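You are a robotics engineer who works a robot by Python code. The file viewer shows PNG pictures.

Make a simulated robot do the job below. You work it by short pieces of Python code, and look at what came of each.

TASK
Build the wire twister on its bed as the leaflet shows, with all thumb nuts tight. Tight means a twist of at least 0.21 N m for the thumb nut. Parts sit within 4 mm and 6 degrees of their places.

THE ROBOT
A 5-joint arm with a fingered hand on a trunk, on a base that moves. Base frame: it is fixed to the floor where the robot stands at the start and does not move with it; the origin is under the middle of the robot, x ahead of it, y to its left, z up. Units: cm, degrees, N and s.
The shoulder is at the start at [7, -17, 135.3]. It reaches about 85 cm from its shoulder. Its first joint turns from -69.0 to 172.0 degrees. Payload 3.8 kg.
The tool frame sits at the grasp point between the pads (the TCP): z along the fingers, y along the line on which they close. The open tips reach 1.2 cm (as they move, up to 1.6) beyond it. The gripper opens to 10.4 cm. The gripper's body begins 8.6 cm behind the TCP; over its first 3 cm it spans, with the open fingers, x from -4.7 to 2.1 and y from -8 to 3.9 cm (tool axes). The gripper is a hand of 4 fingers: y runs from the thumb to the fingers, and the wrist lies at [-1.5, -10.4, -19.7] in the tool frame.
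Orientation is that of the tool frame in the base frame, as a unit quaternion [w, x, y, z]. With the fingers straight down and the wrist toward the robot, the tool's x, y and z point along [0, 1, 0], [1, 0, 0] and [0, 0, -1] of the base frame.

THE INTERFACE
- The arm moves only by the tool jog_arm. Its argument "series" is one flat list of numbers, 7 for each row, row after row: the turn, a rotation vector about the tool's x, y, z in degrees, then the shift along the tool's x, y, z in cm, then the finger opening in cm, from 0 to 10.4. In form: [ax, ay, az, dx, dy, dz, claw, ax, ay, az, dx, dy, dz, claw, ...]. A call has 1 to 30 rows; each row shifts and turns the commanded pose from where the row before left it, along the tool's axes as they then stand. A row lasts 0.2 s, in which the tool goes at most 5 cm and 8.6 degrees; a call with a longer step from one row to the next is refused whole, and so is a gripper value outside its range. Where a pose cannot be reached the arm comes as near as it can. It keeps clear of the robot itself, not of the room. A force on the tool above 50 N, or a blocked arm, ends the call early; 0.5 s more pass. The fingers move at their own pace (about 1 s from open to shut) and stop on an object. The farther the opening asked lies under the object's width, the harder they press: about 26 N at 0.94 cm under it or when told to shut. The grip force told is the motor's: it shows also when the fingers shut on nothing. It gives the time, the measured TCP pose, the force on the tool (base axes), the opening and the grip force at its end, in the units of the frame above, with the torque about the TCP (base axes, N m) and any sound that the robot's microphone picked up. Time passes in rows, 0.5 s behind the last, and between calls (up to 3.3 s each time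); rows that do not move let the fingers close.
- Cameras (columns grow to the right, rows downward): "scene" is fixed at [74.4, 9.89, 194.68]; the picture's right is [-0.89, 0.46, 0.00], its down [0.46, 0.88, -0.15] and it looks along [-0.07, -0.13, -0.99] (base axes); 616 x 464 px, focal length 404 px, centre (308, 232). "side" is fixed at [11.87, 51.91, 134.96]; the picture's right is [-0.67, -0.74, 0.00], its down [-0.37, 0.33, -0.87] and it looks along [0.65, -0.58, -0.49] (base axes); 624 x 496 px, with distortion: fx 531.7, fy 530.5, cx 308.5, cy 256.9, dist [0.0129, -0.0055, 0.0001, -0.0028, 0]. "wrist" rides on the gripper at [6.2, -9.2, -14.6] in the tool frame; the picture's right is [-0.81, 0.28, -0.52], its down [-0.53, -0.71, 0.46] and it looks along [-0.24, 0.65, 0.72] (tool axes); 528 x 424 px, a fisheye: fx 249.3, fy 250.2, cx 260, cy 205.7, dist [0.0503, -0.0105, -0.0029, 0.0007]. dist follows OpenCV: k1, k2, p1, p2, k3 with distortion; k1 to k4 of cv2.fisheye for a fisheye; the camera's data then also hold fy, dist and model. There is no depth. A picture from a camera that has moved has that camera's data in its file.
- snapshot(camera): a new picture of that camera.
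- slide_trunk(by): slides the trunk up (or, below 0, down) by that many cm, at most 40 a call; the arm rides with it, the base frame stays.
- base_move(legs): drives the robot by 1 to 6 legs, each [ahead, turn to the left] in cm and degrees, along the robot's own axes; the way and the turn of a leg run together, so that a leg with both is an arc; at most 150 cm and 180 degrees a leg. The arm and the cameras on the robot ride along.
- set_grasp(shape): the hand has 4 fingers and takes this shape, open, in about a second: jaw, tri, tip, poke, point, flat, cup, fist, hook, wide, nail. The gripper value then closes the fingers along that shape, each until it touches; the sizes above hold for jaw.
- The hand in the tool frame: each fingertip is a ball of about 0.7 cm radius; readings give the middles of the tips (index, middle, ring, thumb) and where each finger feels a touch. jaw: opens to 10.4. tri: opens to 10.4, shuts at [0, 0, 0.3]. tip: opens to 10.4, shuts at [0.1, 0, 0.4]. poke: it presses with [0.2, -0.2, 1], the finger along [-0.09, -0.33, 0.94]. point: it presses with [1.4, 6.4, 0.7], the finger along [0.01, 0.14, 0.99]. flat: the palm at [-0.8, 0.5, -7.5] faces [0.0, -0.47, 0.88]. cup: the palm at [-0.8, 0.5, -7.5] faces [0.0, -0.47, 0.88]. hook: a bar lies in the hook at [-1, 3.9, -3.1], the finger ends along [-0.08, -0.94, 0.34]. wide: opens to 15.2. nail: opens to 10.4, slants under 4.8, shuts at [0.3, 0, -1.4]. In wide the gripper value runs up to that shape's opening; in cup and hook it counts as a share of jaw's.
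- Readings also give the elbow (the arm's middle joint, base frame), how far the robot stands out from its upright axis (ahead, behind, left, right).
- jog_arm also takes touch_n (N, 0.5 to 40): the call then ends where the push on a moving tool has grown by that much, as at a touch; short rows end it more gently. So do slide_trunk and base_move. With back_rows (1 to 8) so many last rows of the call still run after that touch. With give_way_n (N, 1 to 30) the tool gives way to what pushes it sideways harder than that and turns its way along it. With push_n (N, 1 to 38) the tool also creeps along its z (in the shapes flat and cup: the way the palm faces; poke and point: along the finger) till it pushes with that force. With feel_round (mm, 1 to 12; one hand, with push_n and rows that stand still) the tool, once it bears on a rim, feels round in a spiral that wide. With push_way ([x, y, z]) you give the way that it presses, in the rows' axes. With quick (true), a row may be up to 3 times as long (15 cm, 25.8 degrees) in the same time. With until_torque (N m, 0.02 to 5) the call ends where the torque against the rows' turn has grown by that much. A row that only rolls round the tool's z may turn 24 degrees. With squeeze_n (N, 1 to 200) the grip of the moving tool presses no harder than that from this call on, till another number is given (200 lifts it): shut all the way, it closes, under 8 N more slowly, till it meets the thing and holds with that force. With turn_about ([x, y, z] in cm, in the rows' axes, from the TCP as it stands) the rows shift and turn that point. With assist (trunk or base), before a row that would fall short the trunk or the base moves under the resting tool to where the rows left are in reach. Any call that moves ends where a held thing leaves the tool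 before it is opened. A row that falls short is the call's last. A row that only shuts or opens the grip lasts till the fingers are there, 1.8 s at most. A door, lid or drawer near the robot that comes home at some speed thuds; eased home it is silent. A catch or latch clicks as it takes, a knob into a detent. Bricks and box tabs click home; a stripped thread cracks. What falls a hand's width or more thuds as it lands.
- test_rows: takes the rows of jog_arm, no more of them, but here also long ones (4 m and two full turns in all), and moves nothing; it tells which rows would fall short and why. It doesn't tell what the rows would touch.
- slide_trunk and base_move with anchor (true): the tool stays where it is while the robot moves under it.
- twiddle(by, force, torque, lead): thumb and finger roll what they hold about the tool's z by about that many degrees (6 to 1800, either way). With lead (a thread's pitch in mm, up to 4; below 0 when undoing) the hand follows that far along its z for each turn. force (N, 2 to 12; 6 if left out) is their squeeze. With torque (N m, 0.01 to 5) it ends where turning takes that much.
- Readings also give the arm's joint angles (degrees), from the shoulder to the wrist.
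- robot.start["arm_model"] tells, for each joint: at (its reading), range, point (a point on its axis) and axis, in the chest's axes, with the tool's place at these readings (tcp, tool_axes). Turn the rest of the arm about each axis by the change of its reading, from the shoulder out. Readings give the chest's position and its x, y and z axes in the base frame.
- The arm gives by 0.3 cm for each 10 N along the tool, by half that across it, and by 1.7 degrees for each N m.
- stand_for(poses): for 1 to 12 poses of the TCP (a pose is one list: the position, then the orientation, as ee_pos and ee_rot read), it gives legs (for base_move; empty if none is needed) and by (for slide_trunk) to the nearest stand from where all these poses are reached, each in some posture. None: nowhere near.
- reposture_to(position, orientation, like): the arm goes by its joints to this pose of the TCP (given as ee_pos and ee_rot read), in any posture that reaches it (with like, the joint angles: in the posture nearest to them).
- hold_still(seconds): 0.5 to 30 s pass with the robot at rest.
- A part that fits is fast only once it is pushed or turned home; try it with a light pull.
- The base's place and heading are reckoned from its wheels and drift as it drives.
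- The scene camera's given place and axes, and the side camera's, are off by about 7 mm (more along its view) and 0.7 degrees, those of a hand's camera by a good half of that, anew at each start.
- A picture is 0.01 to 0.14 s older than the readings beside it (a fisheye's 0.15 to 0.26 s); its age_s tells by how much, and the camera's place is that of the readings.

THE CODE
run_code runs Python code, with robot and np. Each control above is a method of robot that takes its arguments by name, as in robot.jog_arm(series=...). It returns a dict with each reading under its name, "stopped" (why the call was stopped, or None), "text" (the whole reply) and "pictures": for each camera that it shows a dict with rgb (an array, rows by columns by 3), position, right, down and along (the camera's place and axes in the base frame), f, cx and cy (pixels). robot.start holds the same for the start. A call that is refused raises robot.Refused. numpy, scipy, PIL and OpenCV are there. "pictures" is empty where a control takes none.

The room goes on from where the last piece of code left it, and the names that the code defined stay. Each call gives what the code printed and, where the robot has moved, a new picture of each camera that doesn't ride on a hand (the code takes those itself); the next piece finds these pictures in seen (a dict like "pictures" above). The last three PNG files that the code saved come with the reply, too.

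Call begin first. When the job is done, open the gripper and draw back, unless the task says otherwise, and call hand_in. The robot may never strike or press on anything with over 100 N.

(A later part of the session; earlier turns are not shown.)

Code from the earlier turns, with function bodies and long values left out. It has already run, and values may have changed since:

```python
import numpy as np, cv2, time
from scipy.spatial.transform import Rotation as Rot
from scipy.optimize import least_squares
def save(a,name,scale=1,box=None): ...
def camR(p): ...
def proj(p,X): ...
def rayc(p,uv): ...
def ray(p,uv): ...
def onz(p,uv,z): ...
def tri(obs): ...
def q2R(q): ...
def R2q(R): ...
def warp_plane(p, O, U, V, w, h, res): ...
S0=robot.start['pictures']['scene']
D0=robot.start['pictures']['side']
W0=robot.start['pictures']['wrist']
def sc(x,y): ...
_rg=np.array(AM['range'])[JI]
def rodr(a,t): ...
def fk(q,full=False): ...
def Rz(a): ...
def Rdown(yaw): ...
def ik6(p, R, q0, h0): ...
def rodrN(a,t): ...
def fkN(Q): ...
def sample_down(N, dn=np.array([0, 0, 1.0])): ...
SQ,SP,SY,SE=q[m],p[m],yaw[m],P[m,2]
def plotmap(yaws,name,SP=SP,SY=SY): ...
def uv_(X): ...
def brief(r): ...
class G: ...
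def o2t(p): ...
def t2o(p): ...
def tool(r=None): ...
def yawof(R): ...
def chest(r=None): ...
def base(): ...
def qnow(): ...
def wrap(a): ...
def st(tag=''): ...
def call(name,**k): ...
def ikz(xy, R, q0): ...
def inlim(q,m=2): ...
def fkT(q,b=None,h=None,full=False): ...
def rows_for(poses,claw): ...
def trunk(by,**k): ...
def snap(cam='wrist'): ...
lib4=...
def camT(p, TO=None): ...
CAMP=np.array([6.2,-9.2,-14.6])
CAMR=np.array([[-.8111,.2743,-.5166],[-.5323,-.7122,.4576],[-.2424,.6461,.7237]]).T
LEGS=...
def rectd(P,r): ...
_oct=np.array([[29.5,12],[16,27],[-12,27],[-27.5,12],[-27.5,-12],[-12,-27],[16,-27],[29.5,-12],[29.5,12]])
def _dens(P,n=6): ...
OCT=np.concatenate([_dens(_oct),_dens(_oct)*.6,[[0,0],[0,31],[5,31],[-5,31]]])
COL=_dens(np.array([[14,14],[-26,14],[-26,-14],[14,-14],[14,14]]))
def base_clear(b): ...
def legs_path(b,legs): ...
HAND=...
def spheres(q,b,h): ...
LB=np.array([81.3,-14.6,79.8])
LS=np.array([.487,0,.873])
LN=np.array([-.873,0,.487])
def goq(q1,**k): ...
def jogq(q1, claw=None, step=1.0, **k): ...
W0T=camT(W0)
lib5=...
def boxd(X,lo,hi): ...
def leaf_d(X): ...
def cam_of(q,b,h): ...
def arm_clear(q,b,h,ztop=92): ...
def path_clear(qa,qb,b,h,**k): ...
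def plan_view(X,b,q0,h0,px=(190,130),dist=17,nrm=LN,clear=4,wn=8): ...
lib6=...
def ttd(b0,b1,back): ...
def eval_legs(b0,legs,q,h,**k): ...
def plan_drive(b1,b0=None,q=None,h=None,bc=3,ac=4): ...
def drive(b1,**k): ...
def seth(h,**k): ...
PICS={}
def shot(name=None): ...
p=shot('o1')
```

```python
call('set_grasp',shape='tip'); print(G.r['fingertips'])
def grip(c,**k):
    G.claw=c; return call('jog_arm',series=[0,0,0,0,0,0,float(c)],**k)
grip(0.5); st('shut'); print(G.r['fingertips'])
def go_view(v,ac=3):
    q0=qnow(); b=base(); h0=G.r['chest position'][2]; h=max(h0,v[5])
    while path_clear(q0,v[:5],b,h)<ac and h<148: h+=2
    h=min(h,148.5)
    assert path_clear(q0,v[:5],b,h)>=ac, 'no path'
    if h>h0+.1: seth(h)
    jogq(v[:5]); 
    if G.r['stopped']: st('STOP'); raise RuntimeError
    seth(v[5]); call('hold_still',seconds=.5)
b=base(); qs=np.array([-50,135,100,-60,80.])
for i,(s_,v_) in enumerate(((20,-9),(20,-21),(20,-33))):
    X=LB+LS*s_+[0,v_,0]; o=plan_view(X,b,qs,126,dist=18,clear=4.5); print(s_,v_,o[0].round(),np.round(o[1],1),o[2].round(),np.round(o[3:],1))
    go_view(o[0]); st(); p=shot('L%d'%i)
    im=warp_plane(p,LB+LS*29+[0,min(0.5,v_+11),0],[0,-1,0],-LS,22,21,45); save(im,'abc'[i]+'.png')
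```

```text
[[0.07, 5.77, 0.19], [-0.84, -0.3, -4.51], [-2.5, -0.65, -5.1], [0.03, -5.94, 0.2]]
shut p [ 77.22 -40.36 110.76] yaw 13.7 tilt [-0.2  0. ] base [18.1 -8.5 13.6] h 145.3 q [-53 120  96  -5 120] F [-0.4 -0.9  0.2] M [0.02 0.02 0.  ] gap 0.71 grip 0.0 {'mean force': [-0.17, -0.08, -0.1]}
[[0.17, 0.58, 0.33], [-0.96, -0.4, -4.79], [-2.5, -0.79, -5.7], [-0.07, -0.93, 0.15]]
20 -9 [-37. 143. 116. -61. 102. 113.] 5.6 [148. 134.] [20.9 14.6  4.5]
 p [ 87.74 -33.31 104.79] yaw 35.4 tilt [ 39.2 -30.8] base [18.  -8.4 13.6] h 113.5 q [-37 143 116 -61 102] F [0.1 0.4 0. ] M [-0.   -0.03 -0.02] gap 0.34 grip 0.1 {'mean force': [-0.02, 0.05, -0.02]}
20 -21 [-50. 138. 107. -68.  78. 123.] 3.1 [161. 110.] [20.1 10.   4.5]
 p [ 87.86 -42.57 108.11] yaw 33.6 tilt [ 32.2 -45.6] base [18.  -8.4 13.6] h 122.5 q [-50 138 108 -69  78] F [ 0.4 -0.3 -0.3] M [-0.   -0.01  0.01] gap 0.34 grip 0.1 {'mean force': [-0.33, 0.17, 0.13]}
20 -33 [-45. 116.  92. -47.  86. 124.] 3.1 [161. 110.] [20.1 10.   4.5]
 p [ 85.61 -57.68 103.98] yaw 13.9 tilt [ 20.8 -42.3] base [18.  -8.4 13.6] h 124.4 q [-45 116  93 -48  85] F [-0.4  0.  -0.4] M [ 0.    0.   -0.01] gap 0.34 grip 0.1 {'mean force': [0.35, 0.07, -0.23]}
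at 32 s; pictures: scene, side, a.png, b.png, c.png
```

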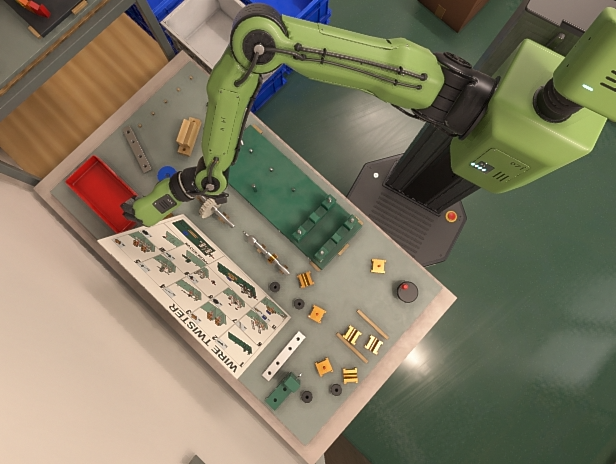

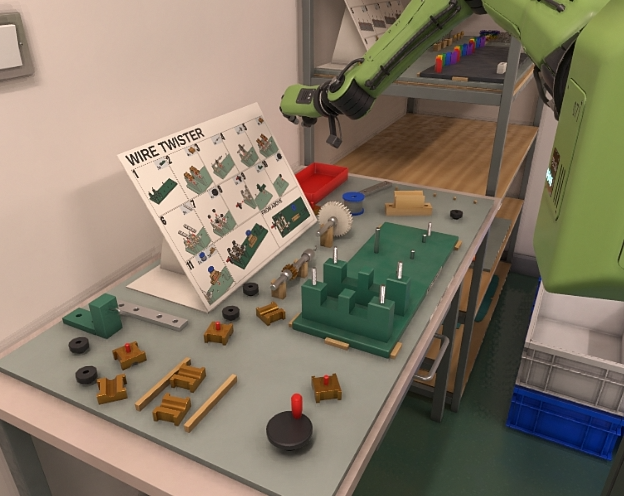

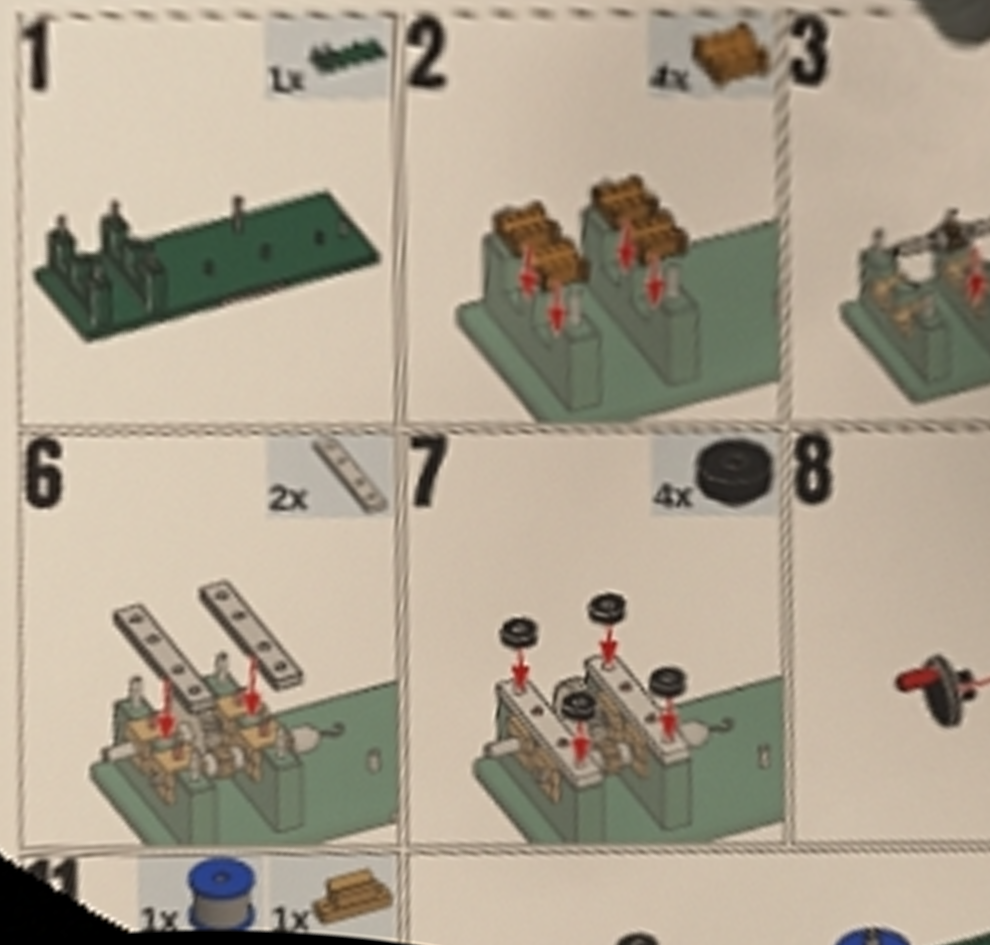

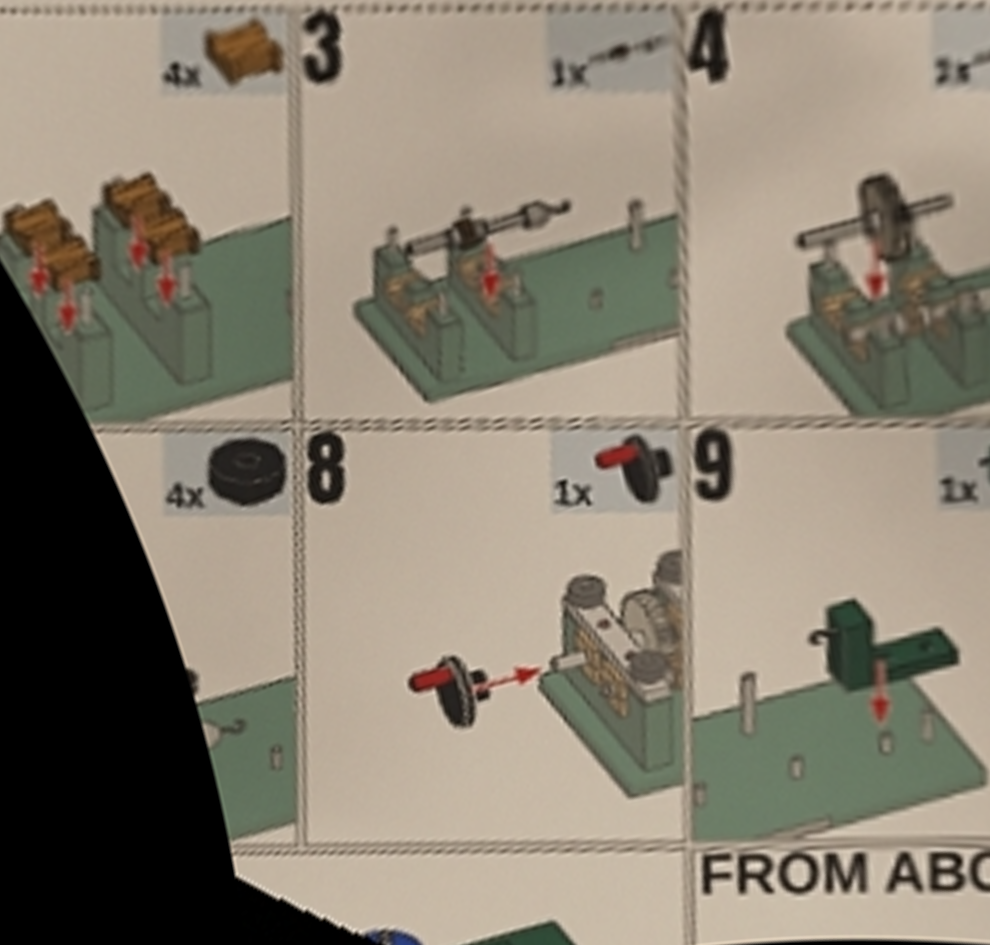

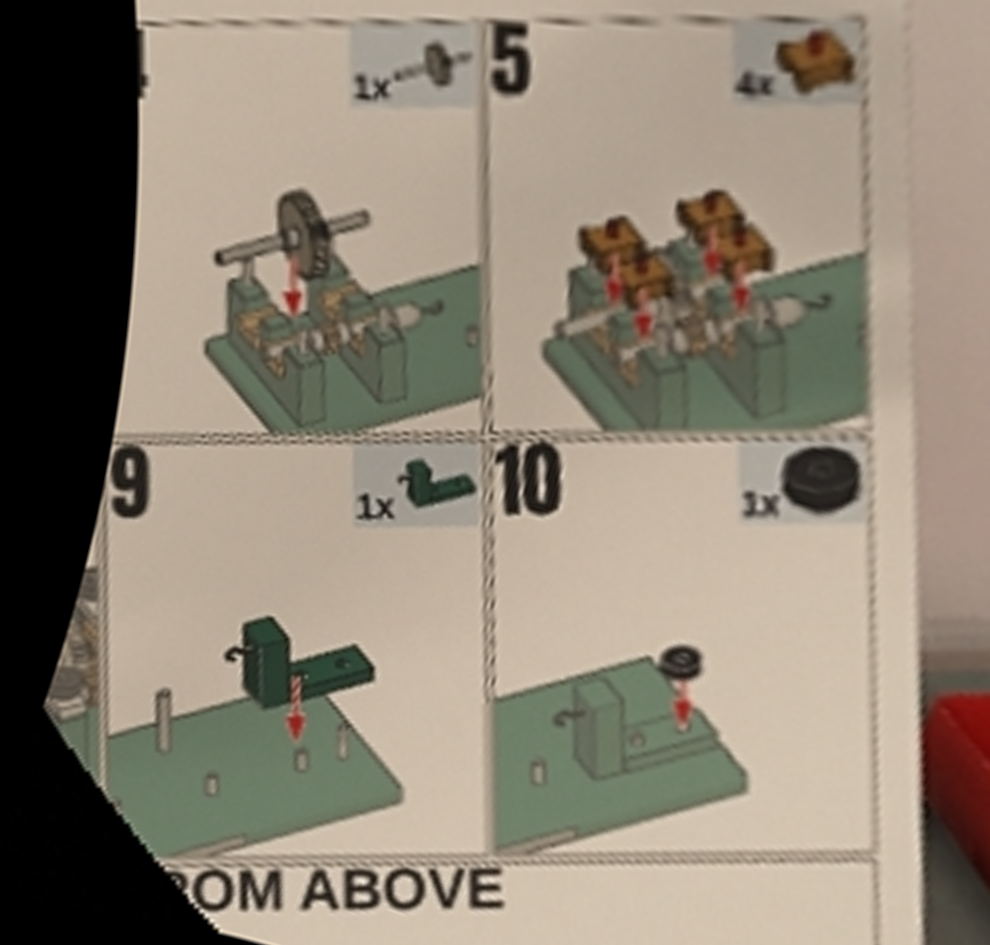

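```python
b=base()
for i,(s_,v_,qs,h0) in enumerate(((6,-34,[-45,116,92,-47,110],120),(6,-19,[-50,135,110,-60,120],116),(6,-6,[-40,140,120,-60,130],112))):
    X=LB+LS*s_+[0,v_,0]; o=plan_view(X,b,np.array(qs,float),h0,px=(150,150),dist=20,clear=4.5,wn=5); print(s_,v_,o[0].round(),np.round(o[1],1),o[2].round(),np.round(o[3:],1))
    go_view(o[0]); st(); p=shot('L%d'%(i+3))
    im=warp_plane(p,LB+LS*11+[0,min(0.5,v_+10),0],[0,-1,0],-LS,20,11,55); save(im,'abc'[i]+'.png')
```

```text
6 -34 [-46. 111.  95. -46.  94. 123.] 8.3 [ 76. 187.] [21.7 22.2  4.4]
 p [ 82.47 -57.46  97.41] yaw 5.7 tilt [ 18.1 -35.5] base [18.1 -8.3 13.6] h 123.0 q [-46 111  95 -46  94] F [ 0.3 -0.4  0.2] M [ 0.    0.01 -0.04] gap 0.34 grip 0.1 {'mean force': [-0.01, -0.25, 0.09]}
6 -19 [-46. 128. 115. -60.  91. 119.] 3.7 [106. 154.] [22.5 11.   4.4]
 p [ 82.64 -41.63  97.39] yaw 26.1 tilt [ 27.4 -36.1] base [18.  -8.4 13.6] h 119.3 q [-47 129 115 -60  92] F [-0.4  0.   0.5] M [-0.03  0.01 -0.01] gap 0.34 grip 0.1 {'mean force': [-0.14, -0.05, -0.23]}
6 -6 [-38. 140. 122. -56.  99. 112.] 6.2 [ 99. 141.] [23.6 15.1  4.4]
 p [ 83.24 -31.43  97.56] yaw 36.7 tilt [ 35.2 -27.5] base [18.  -8.5 13.6] h 112.1 q [-38 140 122 -56  99] F [0.1 0.5 0.4] M [ 0.01 -0.   -0.02] gap 0.34 grip 0.1 {'mean force': [-0.28, -0.17, 0.23]}
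at 41 s; pictures: scene, side, a.png, b.png, c.png
```

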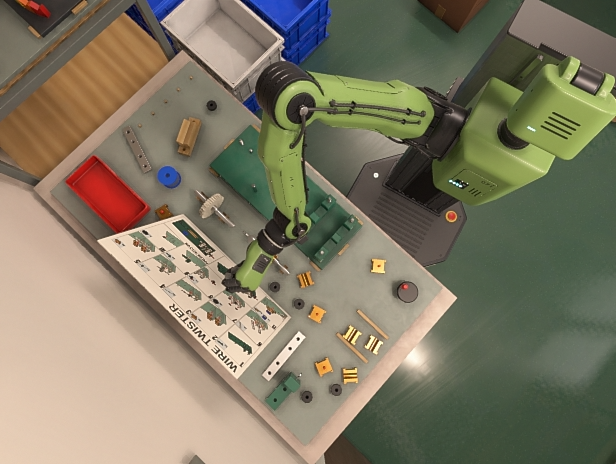

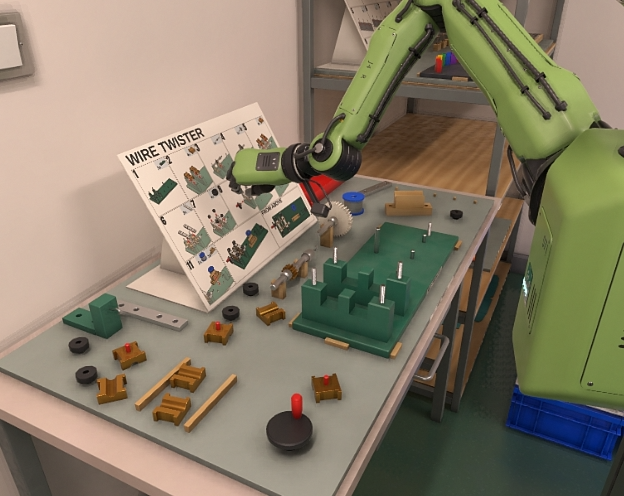

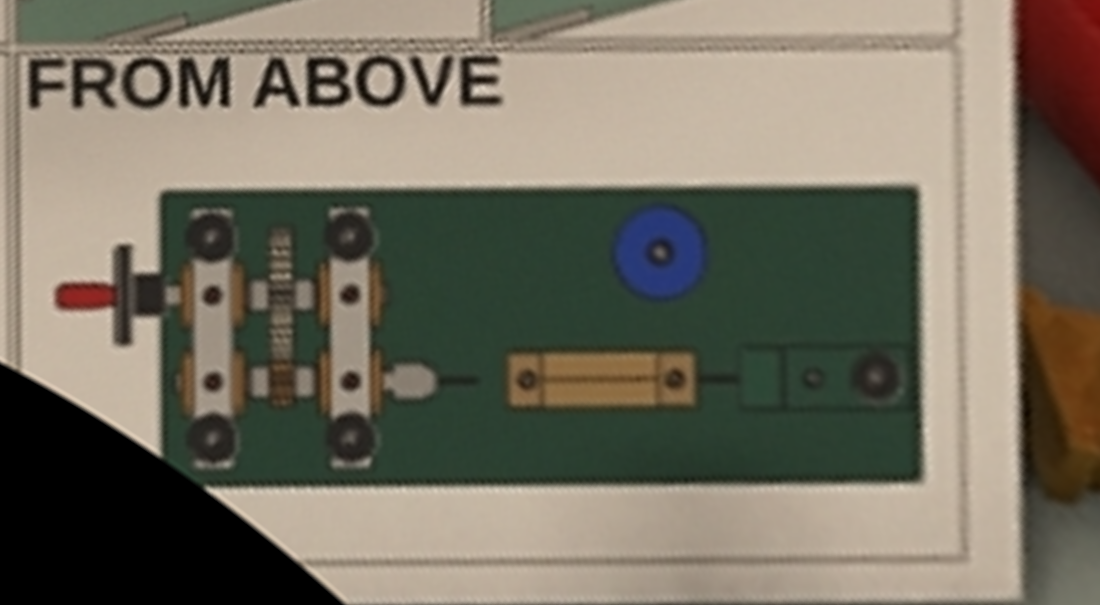

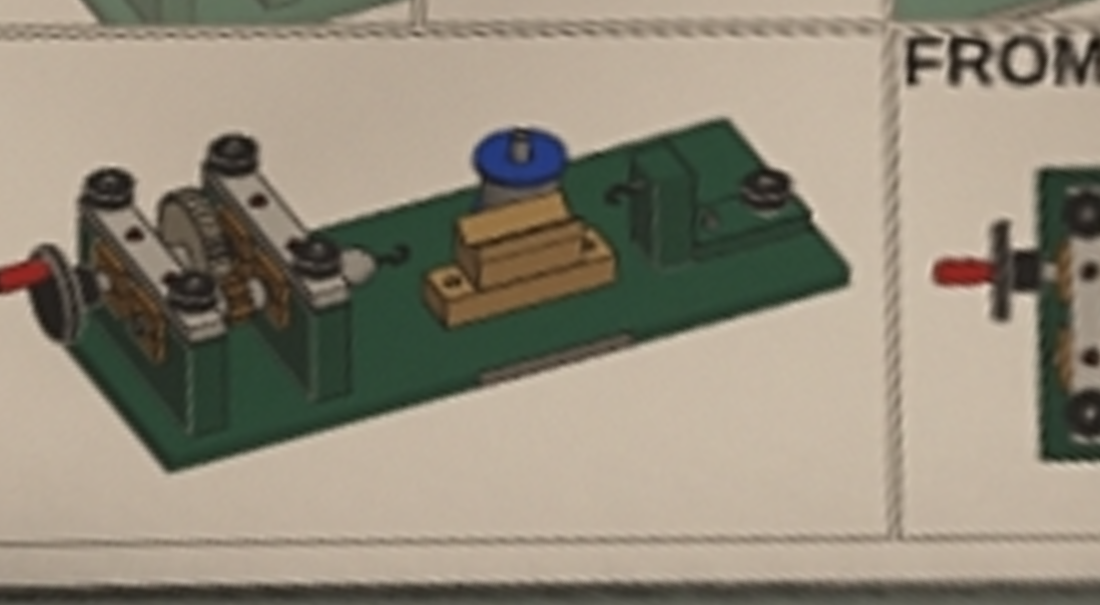

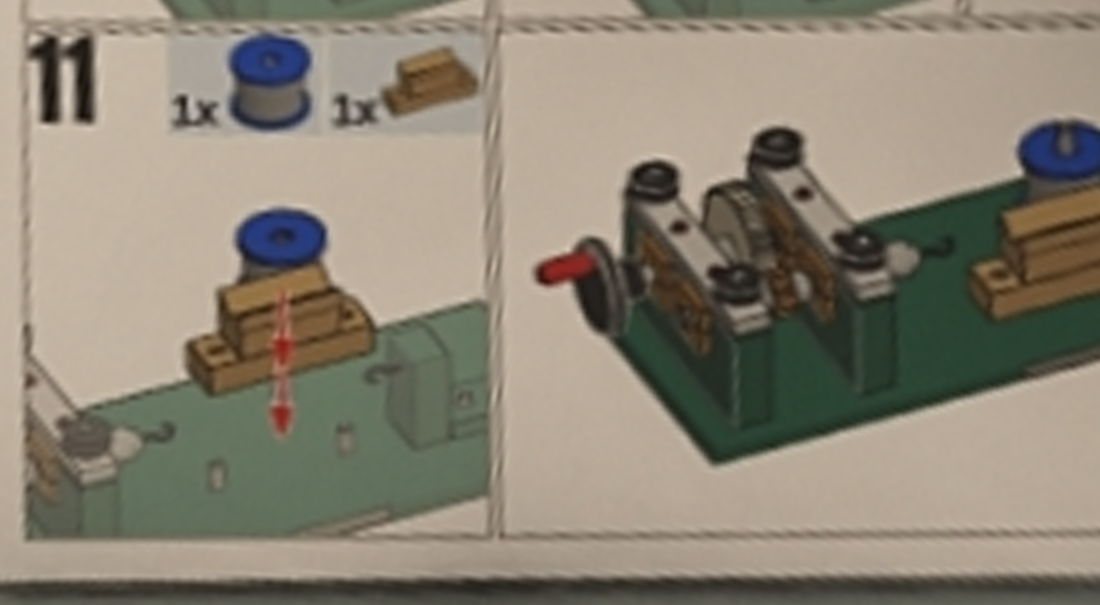

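```python
fam=(SQ[:,0]<10)&(SQ[:,1]>30)&(SQ[:,4]>-20)
FQ,FP,FY=SQ[fam][::3],SP[fam][::3],SY[fam][::3]; print(len(FQ))
lib7=r'''
def ikT(uv,R,b=None,q0=None):
    b=base() if b is None else b
    Z=Rz(-b[2]); xy=(Z@np.r_[np.array(uv[:2])-b[:2],0])[:2]; Rr=Z@R
    if q0 is not None:
        q,e=ikz(xy,Rr,q0)
        if e<.01 and inlim(q,1): return q
        return None
    d=np.linalg.norm(FP[:,:2]-xy,axis=1)+.4*np.abs(wrap(FY-yawof(Rr)))
    best=None
    for i in np.argsort(d)[:4]:
        q,e=ikz(xy,Rr,FQ[i])
        if e<.01 and inlim(q,1): return q
    return None
def down_view(uv,psi,z):
    q=ikT(uv,Rdown(psi))
    if q is None: return None
    return np.r_[q,z-fk(q)[0][2]]
'''
open('lib7.py','w').write(lib7); exec(lib7)
seth(128)
views=[((60,-30),15,104),((60,-32),45,102),((57,-27),75,102),((56,-28),95,100),((66,-45),0,102),((62,-48),50,100),((58,-50),90,98),((56,-62),0,100)]
for i,(uv,psi,z) in enumerate(views):
    v=down_view(uv,psi,z); print(uv,psi,None if v is None else v.round(), None if v is None else round(arm_clear(v[:5],base(),v[5]),1))
```

```text
63407
(60, -30) 15 [-53. 104. 135. -44. 103. 141.] 10.5
(60, -32) 45 [-54.  99. 119. -10.  74. 143.] 8.5
(57, -27) 75 [-56. 112. 121.   3.  60. 141.] 8.5
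(56, -28) 95 [ 11. 143.  91.  92. 103.  85.] 6.5
(66, -45) 0 [-55.  96. 106. -24. 107. 145.] 8.5
(62, -48) 50 [-57.  94.  85.  26.  64. 144.] 6.5
(58, -50) 90 None None
(56, -62) 0 [-51.  71.  72.   9.  82. 152.] 6.5
at 43 s; pictures: scene, side
```

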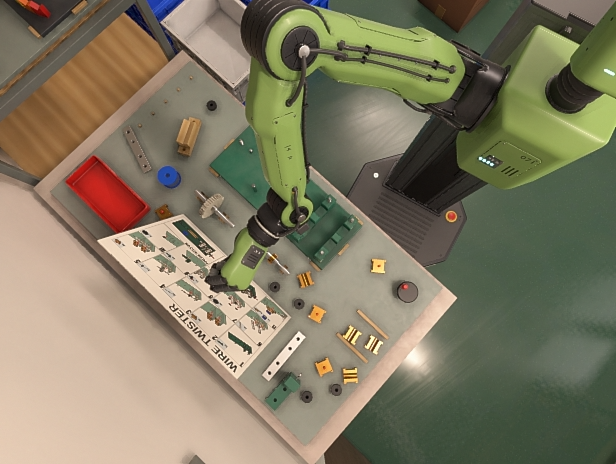

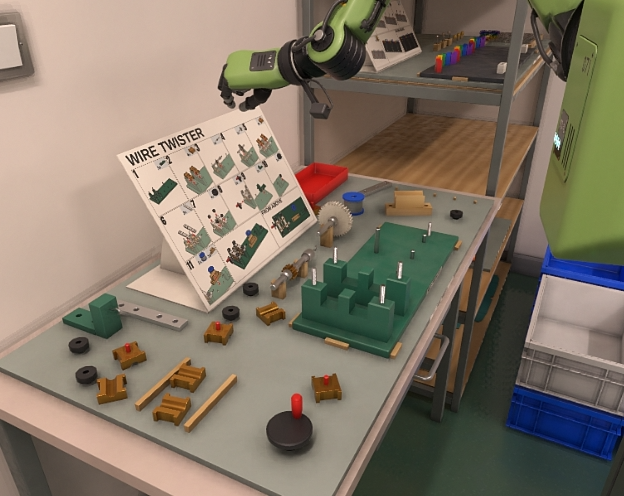

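```python
views=[((60,-30),15,97),((60,-32),45,97),((57,-27),75,97),((58,-34),75,97),((62,-48),50,97),((66,-45),0,97),((56,-45),0,97),((70,-28),15,99)]
for i,(uv,psi,z) in enumerate(views):
    v=down_view(uv,psi,z)
    if v is None: print(i,'none'); continue
    go_view(v); st(i); shot('B%d'%i)
def mosaic(ims,cols=2):
    while len(ims)%cols: ims=ims+[np.zeros_like(ims[0])]
    return np.vstack([np.hstack(ims[i:i+cols]) for i in range(0,len(ims),cols)])
save(mosaic([PICS['B%d'%i]['rgb'] for i in range(8) if 'B%d'%i in PICS],3),'a.png')
```

```text
0 p [ 59.68 -29.9   96.81] yaw 15.3 tilt [-0.2  0.2] base [18.  -8.5 13.6] h 134.5 q [-53 104 135 -44 102] F [0.  0.1 0.9] M [ 0.    0.03 -0.02] gap 0.34 grip 0.0 {'mean force': [0.07, -0.06, 0.05]}
1 p [ 60.06 -31.93  96.88] yaw 44.9 tilt [-0.2 -0.1] base [18.  -8.4 13.6] h 138.0 q [-54 100 119 -10  75] F [-0.6  0.2  0.2] M [-0.02 -0.02  0.02] gap 0.34 grip 0.0 {'mean force': [0.08, 0.13, 0.08]}
2 p [ 57.12 -26.91  97.01] yaw 75.0 tilt [ 0.2 -0.1] base [17.9 -8.4 13.6] h 136.1 q [-56 112 122   3  60] F [ 0.2 -0.2 -0.5] M [ 0.02 -0.01 -0.01] gap 0.34 grip 0.1 {'mean force': [-0.12, -0.26, -0.09]}
3 p [ 58.08 -33.92  97.08] yaw 75.4 tilt [-0.1  0.1] base [17.9 -8.3 13.6] h 139.6 q [-60 106 107  16  53] F [-0.   0.2 -0.2] M [ 0.01 -0.    0.  ] gap 0.34 grip 0.0 {'mean force': [0.07, 0.16, 0.03]}
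4 p [ 62.13 -47.82  96.94] yaw 50.0 tilt [-0.3  0. ] base [17.9 -8.4 13.6] h 141.3 q [-57  94  85  26  64] F [-0.4 -0.4 -0.4] M [-0.01  0.03 -0.01] gap 0.34 grip 0.0 {'mean force': [-0.07, 0.01, -0.2]}
5 p [ 65.91 -45.08  96.95] yaw -0.1 tilt [0.3 0. ] base [17.9 -8.4 13.6] h 140.3 q [-54  96 106 -24 107] F [ 0.3  0.2 -0.1] M [-0.03 -0.03 -0.02] gap 0.34 grip 0.0 {'mean force': [-0.11, 0.07, 0.23]}
6 p [ 56.07 -45.26  96.9 ] yaw 0.2 tilt [-0.2  0. ] base [18.  -8.5 13.6] h 148.0 q [-50  67 106 -24  77] F [ 0.4 -0.  -0.5] M [-0.01 -0.03  0.05] gap 0.34 grip 0.0 {'mean force': [-0.17, -0.11, -0.26]}
7 p [ 70.11 -28.24  98.93] yaw 14.8 tilt [ 0.1 -0.3] base [18.1 -8.4 13.6] h 132.8 q [-52 131 122 -31 130] F [ 1.   0.4 -0.4] M [ 0.02  0.03 -0.02] gap 0.34 grip 0.1 {'mean force': [-0.23, -0.55, -0.07]}
at 74 s; pictures: scene, side, a.png
```

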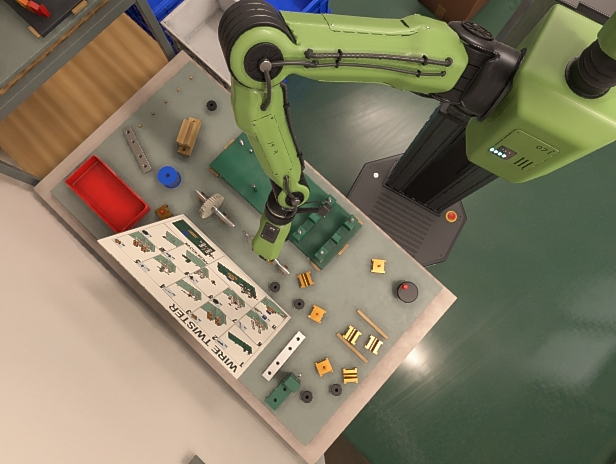

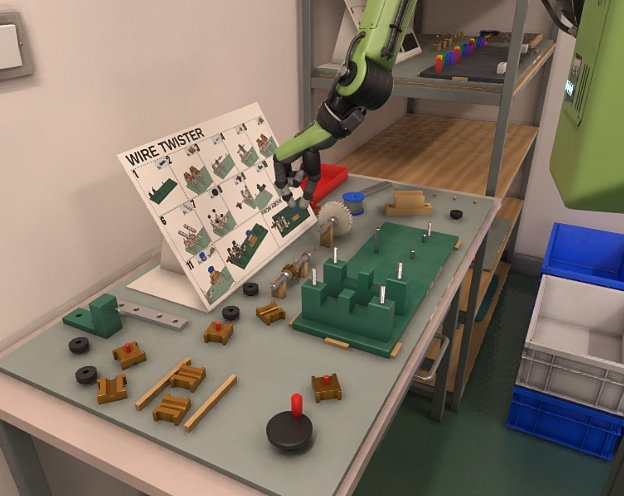

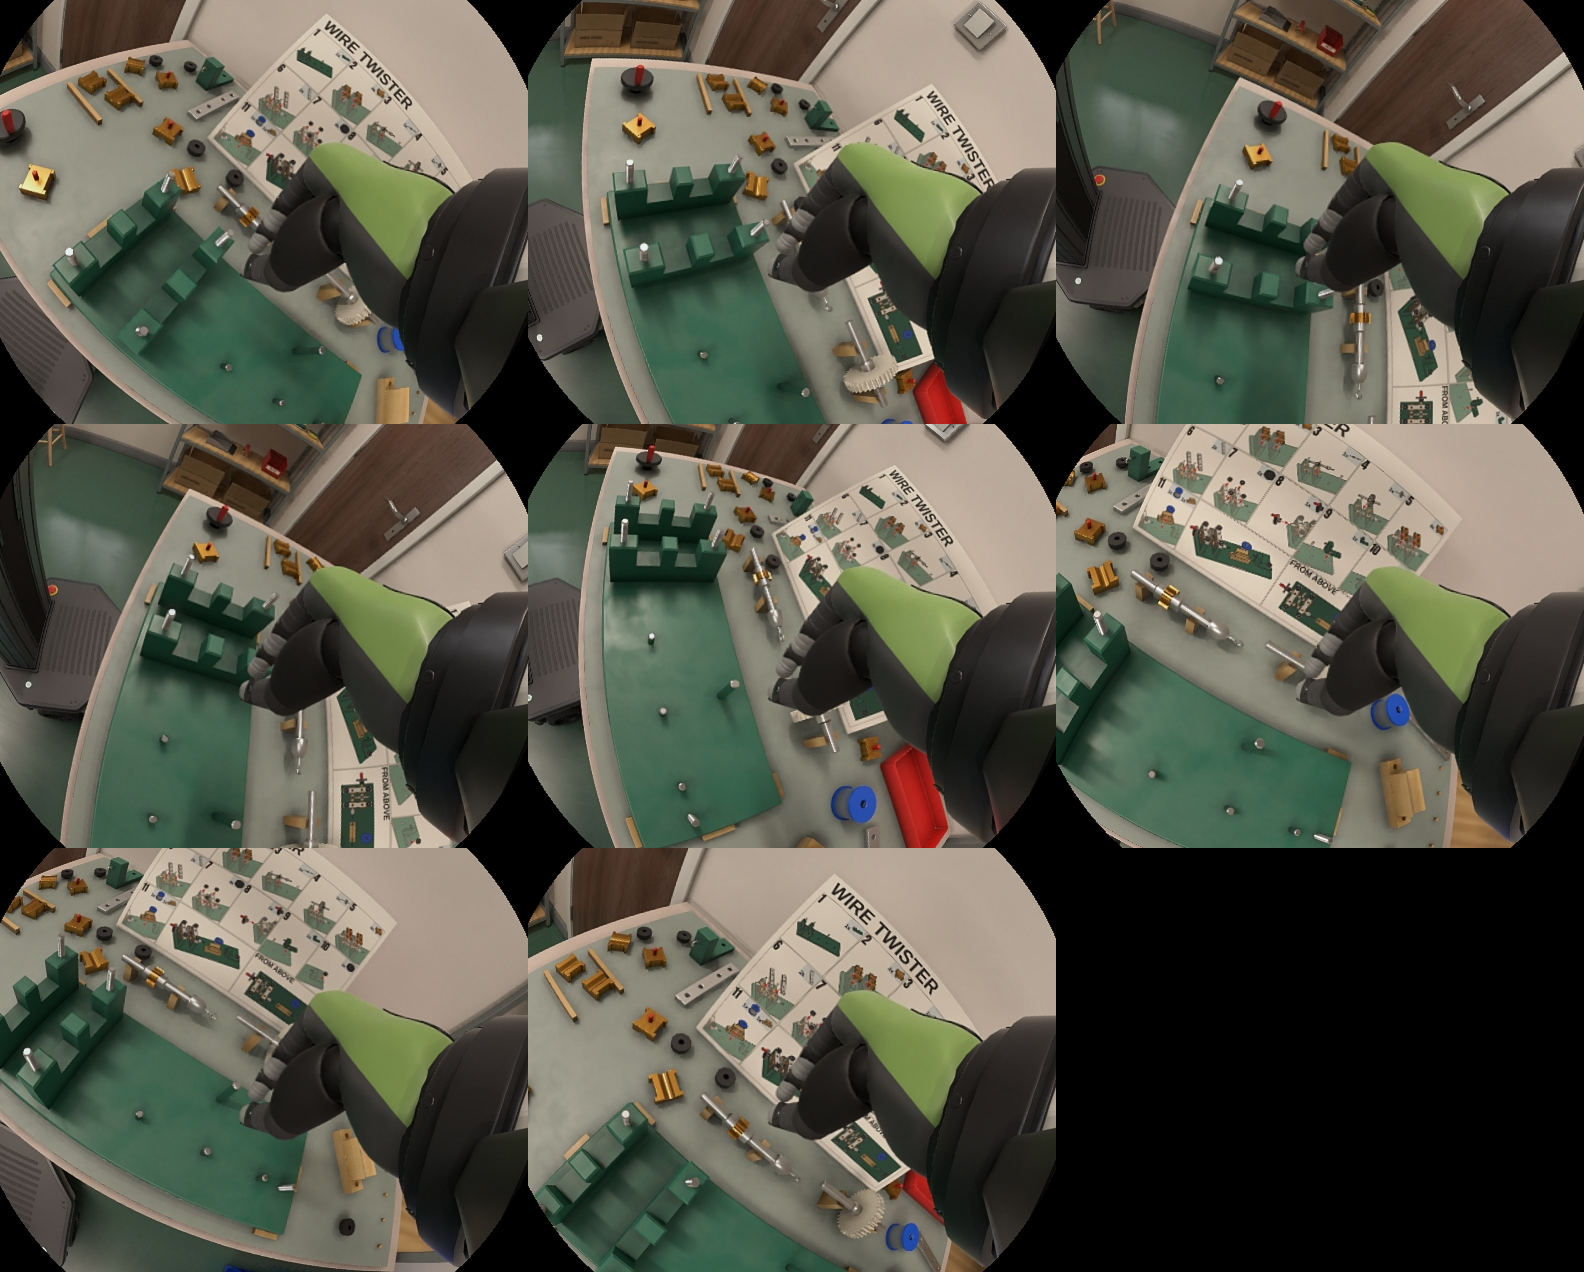

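```python
def handmask(pics):
    A=np.stack([p['rgb'].astype(float) for p in pics]); 
    m=np.zeros(A.shape[1:3],np.uint8)
    cv2.fillPoly(m,[np.array([(528,165),(470,168),(452,180),(400,158),(335,138),(310,143),(295,175),(262,205),(240,250),(238,280),(262,288),(290,296),(345,276),(400,330),(420,400),(455,424),(528,424)])],1)
    yy,xx=np.mgrid[:424,:528]; m[np.hypot(xx-260,yy-205.7)>268]=1
    return m
HM=handmask([PICS['B0']])
names=['L0','L1','L2','L3','L4','L5','B0','B4','B5','B6','B7','B1']
RES=14; LO=LB+LS*32+[0,1,0]
def lwarp(p):
    g=warp_plane(p,LO,[0,-1,0],-LS,45,33,RES); q=dict(p); q['rgb']=(1-HM)*255
    m=warp_plane(q,LO,[0,-1,0],-LS,45,33,RES)>250
    return cv2.cvtColor(g,cv2.COLOR_RGB2GRAY),m
def l2X(xy): xy=np.atleast_2d(xy); return LO+np.outer((xy[:,0]+.5)/RES,[0,-1,0])-np.outer((xy[:,1]+.5)/RES,LS)
WP={n:lwarp(PICS[n]) for n in names}
tracks=[]
def match(g0,g1,m1,x,y,hw=14,sr=22):
    if x-hw-sr<0 or y-hw-sr<0 or x+hw+sr>=g0.shape[1] or y+hw+sr>=g0.shape[0]: return None
    T=g0[y-hw:y+hw+1,x-hw:x+hw+1]; I=g1[y-hw-sr:y+hw+sr+1,x-hw-sr:x+hw+sr+1]
    C=cv2.matchTemplate(I,T,cv2.TM_CCOEFF_NORMED); j,i=np.unravel_index(C.argmax(),C.shape)
    if C[j,i]<.85 or min(i,j)==0 or max(i,j)==2*sr: return None
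    X,Y=x+i-sr,y+j-sr
    if not m1[Y-hw:Y+hw+1,X-hw:X+hw+1].all(): return None
    dx=.5*(C[j,i-1]-C[j,i+1])/(C[j,i-1]-2*C[j,i]+C[j,i+1]); dy=.5*(C[j-1,i]-C[j+1,i])/(C[j-1,i]-2*C[j,i]+C[j+1,i])
    return X+dx,Y+dy
used=[]
for ref in ['L0','L1','L2','L3','L4','L5','B5']:
    g0,m0=WP[ref]; mm=cv2.erode(m0.astype(np.uint8),np.ones((33,33)))
    mm[:50]=0; mm[-45:]=0; mm[:,:45]=0; mm[:,-45:]=0
    for (x,y) in used: cv2.circle(mm,(x,y),16,0,-1)
    cs=cv2.goodFeaturesToTrack(cv2.GaussianBlur(g0,(0,0),1.5),25,.08,20,mask=mm,blockSize=9)
    if cs is None: continue
    for x,y in cs[:,0].astype(int):
        ob={ref:(x,y)}
        for n in names:
            if n!=ref:
                m=match(cv2.GaussianBlur(g0,(0,0),1),cv2.GaussianBlur(WP[n][0],(0,0),1),WP[n][1],x,y)
                if m: ob[n]=m
        if len(ob)>=3: tracks.append((l2X((x,y))[0],{n:proj(PICS[n],l2X(m))[0] for n,m in ob.items()})); used.append((int(x),int(y)))
print(len(tracks),{n:sum(n in t[1] for t in tracks) for n in names})
p=PICS['B0']; tp,tR=p['tool']; print(tR.T@(p['position']-tp), tR.T@camR(p))
CAMP0=np.mean([PICS[n]['tool'][1].T@(PICS[n]['position']-PICS[n]['tool'][0]) for n in names],0)
CAMR0=Rot.from_matrix([PICS[n]['tool'][1].T@camR(PICS[n]) for n in names]).mean().as_matrix(); print(CAMP0,CAMR0)
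def rv(v): return Rot.from_rotvec(np.radians(v)).as_matrix()
def mkcam(p,tp,tR,cp,cR):
    Rc=tR@cR; return dict(p,position=tp+tR@cp,right=Rc[:,0],down=Rc[:,1],along=Rc[:,2])
OBS={n:(np.array([i for i,t in enumerate(tracks) if n in t[1]]),np.array([t[1][n] for t in tracks if n in t[1]])) for n in names}
X0=np.array([t[0] for t in tracks]); NT=len(X0); NV=len(names)
def ba(v):
    cp=CAMP0+v[:3]; cR=CAMR0@rv(v[3:6]); pl=v[6:9]; dv=v[9:9+6*NV].reshape(-1,6); d2=v[9+6*NV:].reshape(-1,2)
    X=X0+np.outer(d2[:,0],[0,1,0])+np.outer(d2[:,1],LS); X=X+np.outer(pl[0]+pl[1]*(X[:,1]+36)/20+pl[2]*((X-LB)@LS-15)/15,LN)
    out=[v[:3]/.4,v[3:6]/.45,(dv[:,:3]/.06).ravel(),(dv[:,3:]/.15).ravel()]
    for k,n in enumerate(names):
        if len(OBS[n][0])==0: continue
        tp,tR=PICS[n]['tool']; c=mkcam(PICS[n],tp+dv[k,:3],rv(dv[k,3:])@tR,cp,cR)
        out.append(((proj(c,X[OBS[n][0]])-OBS[n][1])/.25).ravel())
    return np.concatenate(out)
t=time.time(); sol=least_squares(ba,np.zeros(9+6*NV+2*NT),loss='soft_l1',f_scale=2,max_nfev=25); print(time.time()-t)
v=sol.x; C=np.linalg.inv(sol.jac.T@sol.jac); print('cam',v[:6],'+-',np.sqrt(np.diag(C))[:6],'plane',v[6:9]); print(v[9:9+6*NV].reshape(-1,6)); print('px rms',np.sqrt(np.mean(sol.fun[6+6*NV:]**2))*.25,np.median(np.abs(sol.fun[6+6*NV:]))*.25)
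```

```text
162 {'L0': 123, 'L1': 94, 'L2': 53, 'L3': 74, 'L4': 106, 'L5': 134, 'B0': 57, 'B4': 66, 'B5': 138, 'B6': 144, 'B7': 49, 'B1': 16}
[  6.05  -9.13 -14.61] [[-0.81 -0.53 -0.24]
 [ 0.27 -0.71  0.65]
 [-0.52  0.46  0.72]]
[  6.21  -9.28 -14.6 ] [[-0.81 -0.53 -0.24]
 [ 0.27 -0.71  0.64]
 [-0.52  0.46  0.72]]
14.47544550895691
cam [-0.29  0.17 -0.42 -0.08 -0.36  0.04] +- [0.06 0.07 0.06 0.08 0.11 0.08] plane [ 1.62  0.03 -0.23]
[[-0.03 -0.04  0.01 -0.07  0.08 -0.  ]
 [ 0.04  0.   -0.07 -0.02 -0.05  0.11]
 [-0.02  0.03  0.1   0.01 -0.06  0.07]
 [-0.08  0.04 -0.07  0.06 -0.01 -0.09]
 [ 0.04  0.02  0.08  0.04  0.02 -0.02]
 [ 0.11  0.   -0.02  0.08  0.01  0.16]
 [ 0.17 -0.09  0.04 -0.09 -0.09 -0.04]
 [-0.09 -0.02 -0.09 -0.23  0.07  0.  ]
 [-0.04 -0.02  0.01 -0.01  0.01  0.02]
 [-0.03 -0.02 -0.03  0.05  0.07 -0.01]
 [ 0.    0.12  0.05  0.06 -0.03  0.08]
 [-0.01  0.01  0.   -0.06  0.02 -0.05]]
px rms 0.5414800664062709 0.03621139087827885
at 74 s; pictures: none, as the robot has not moved
```

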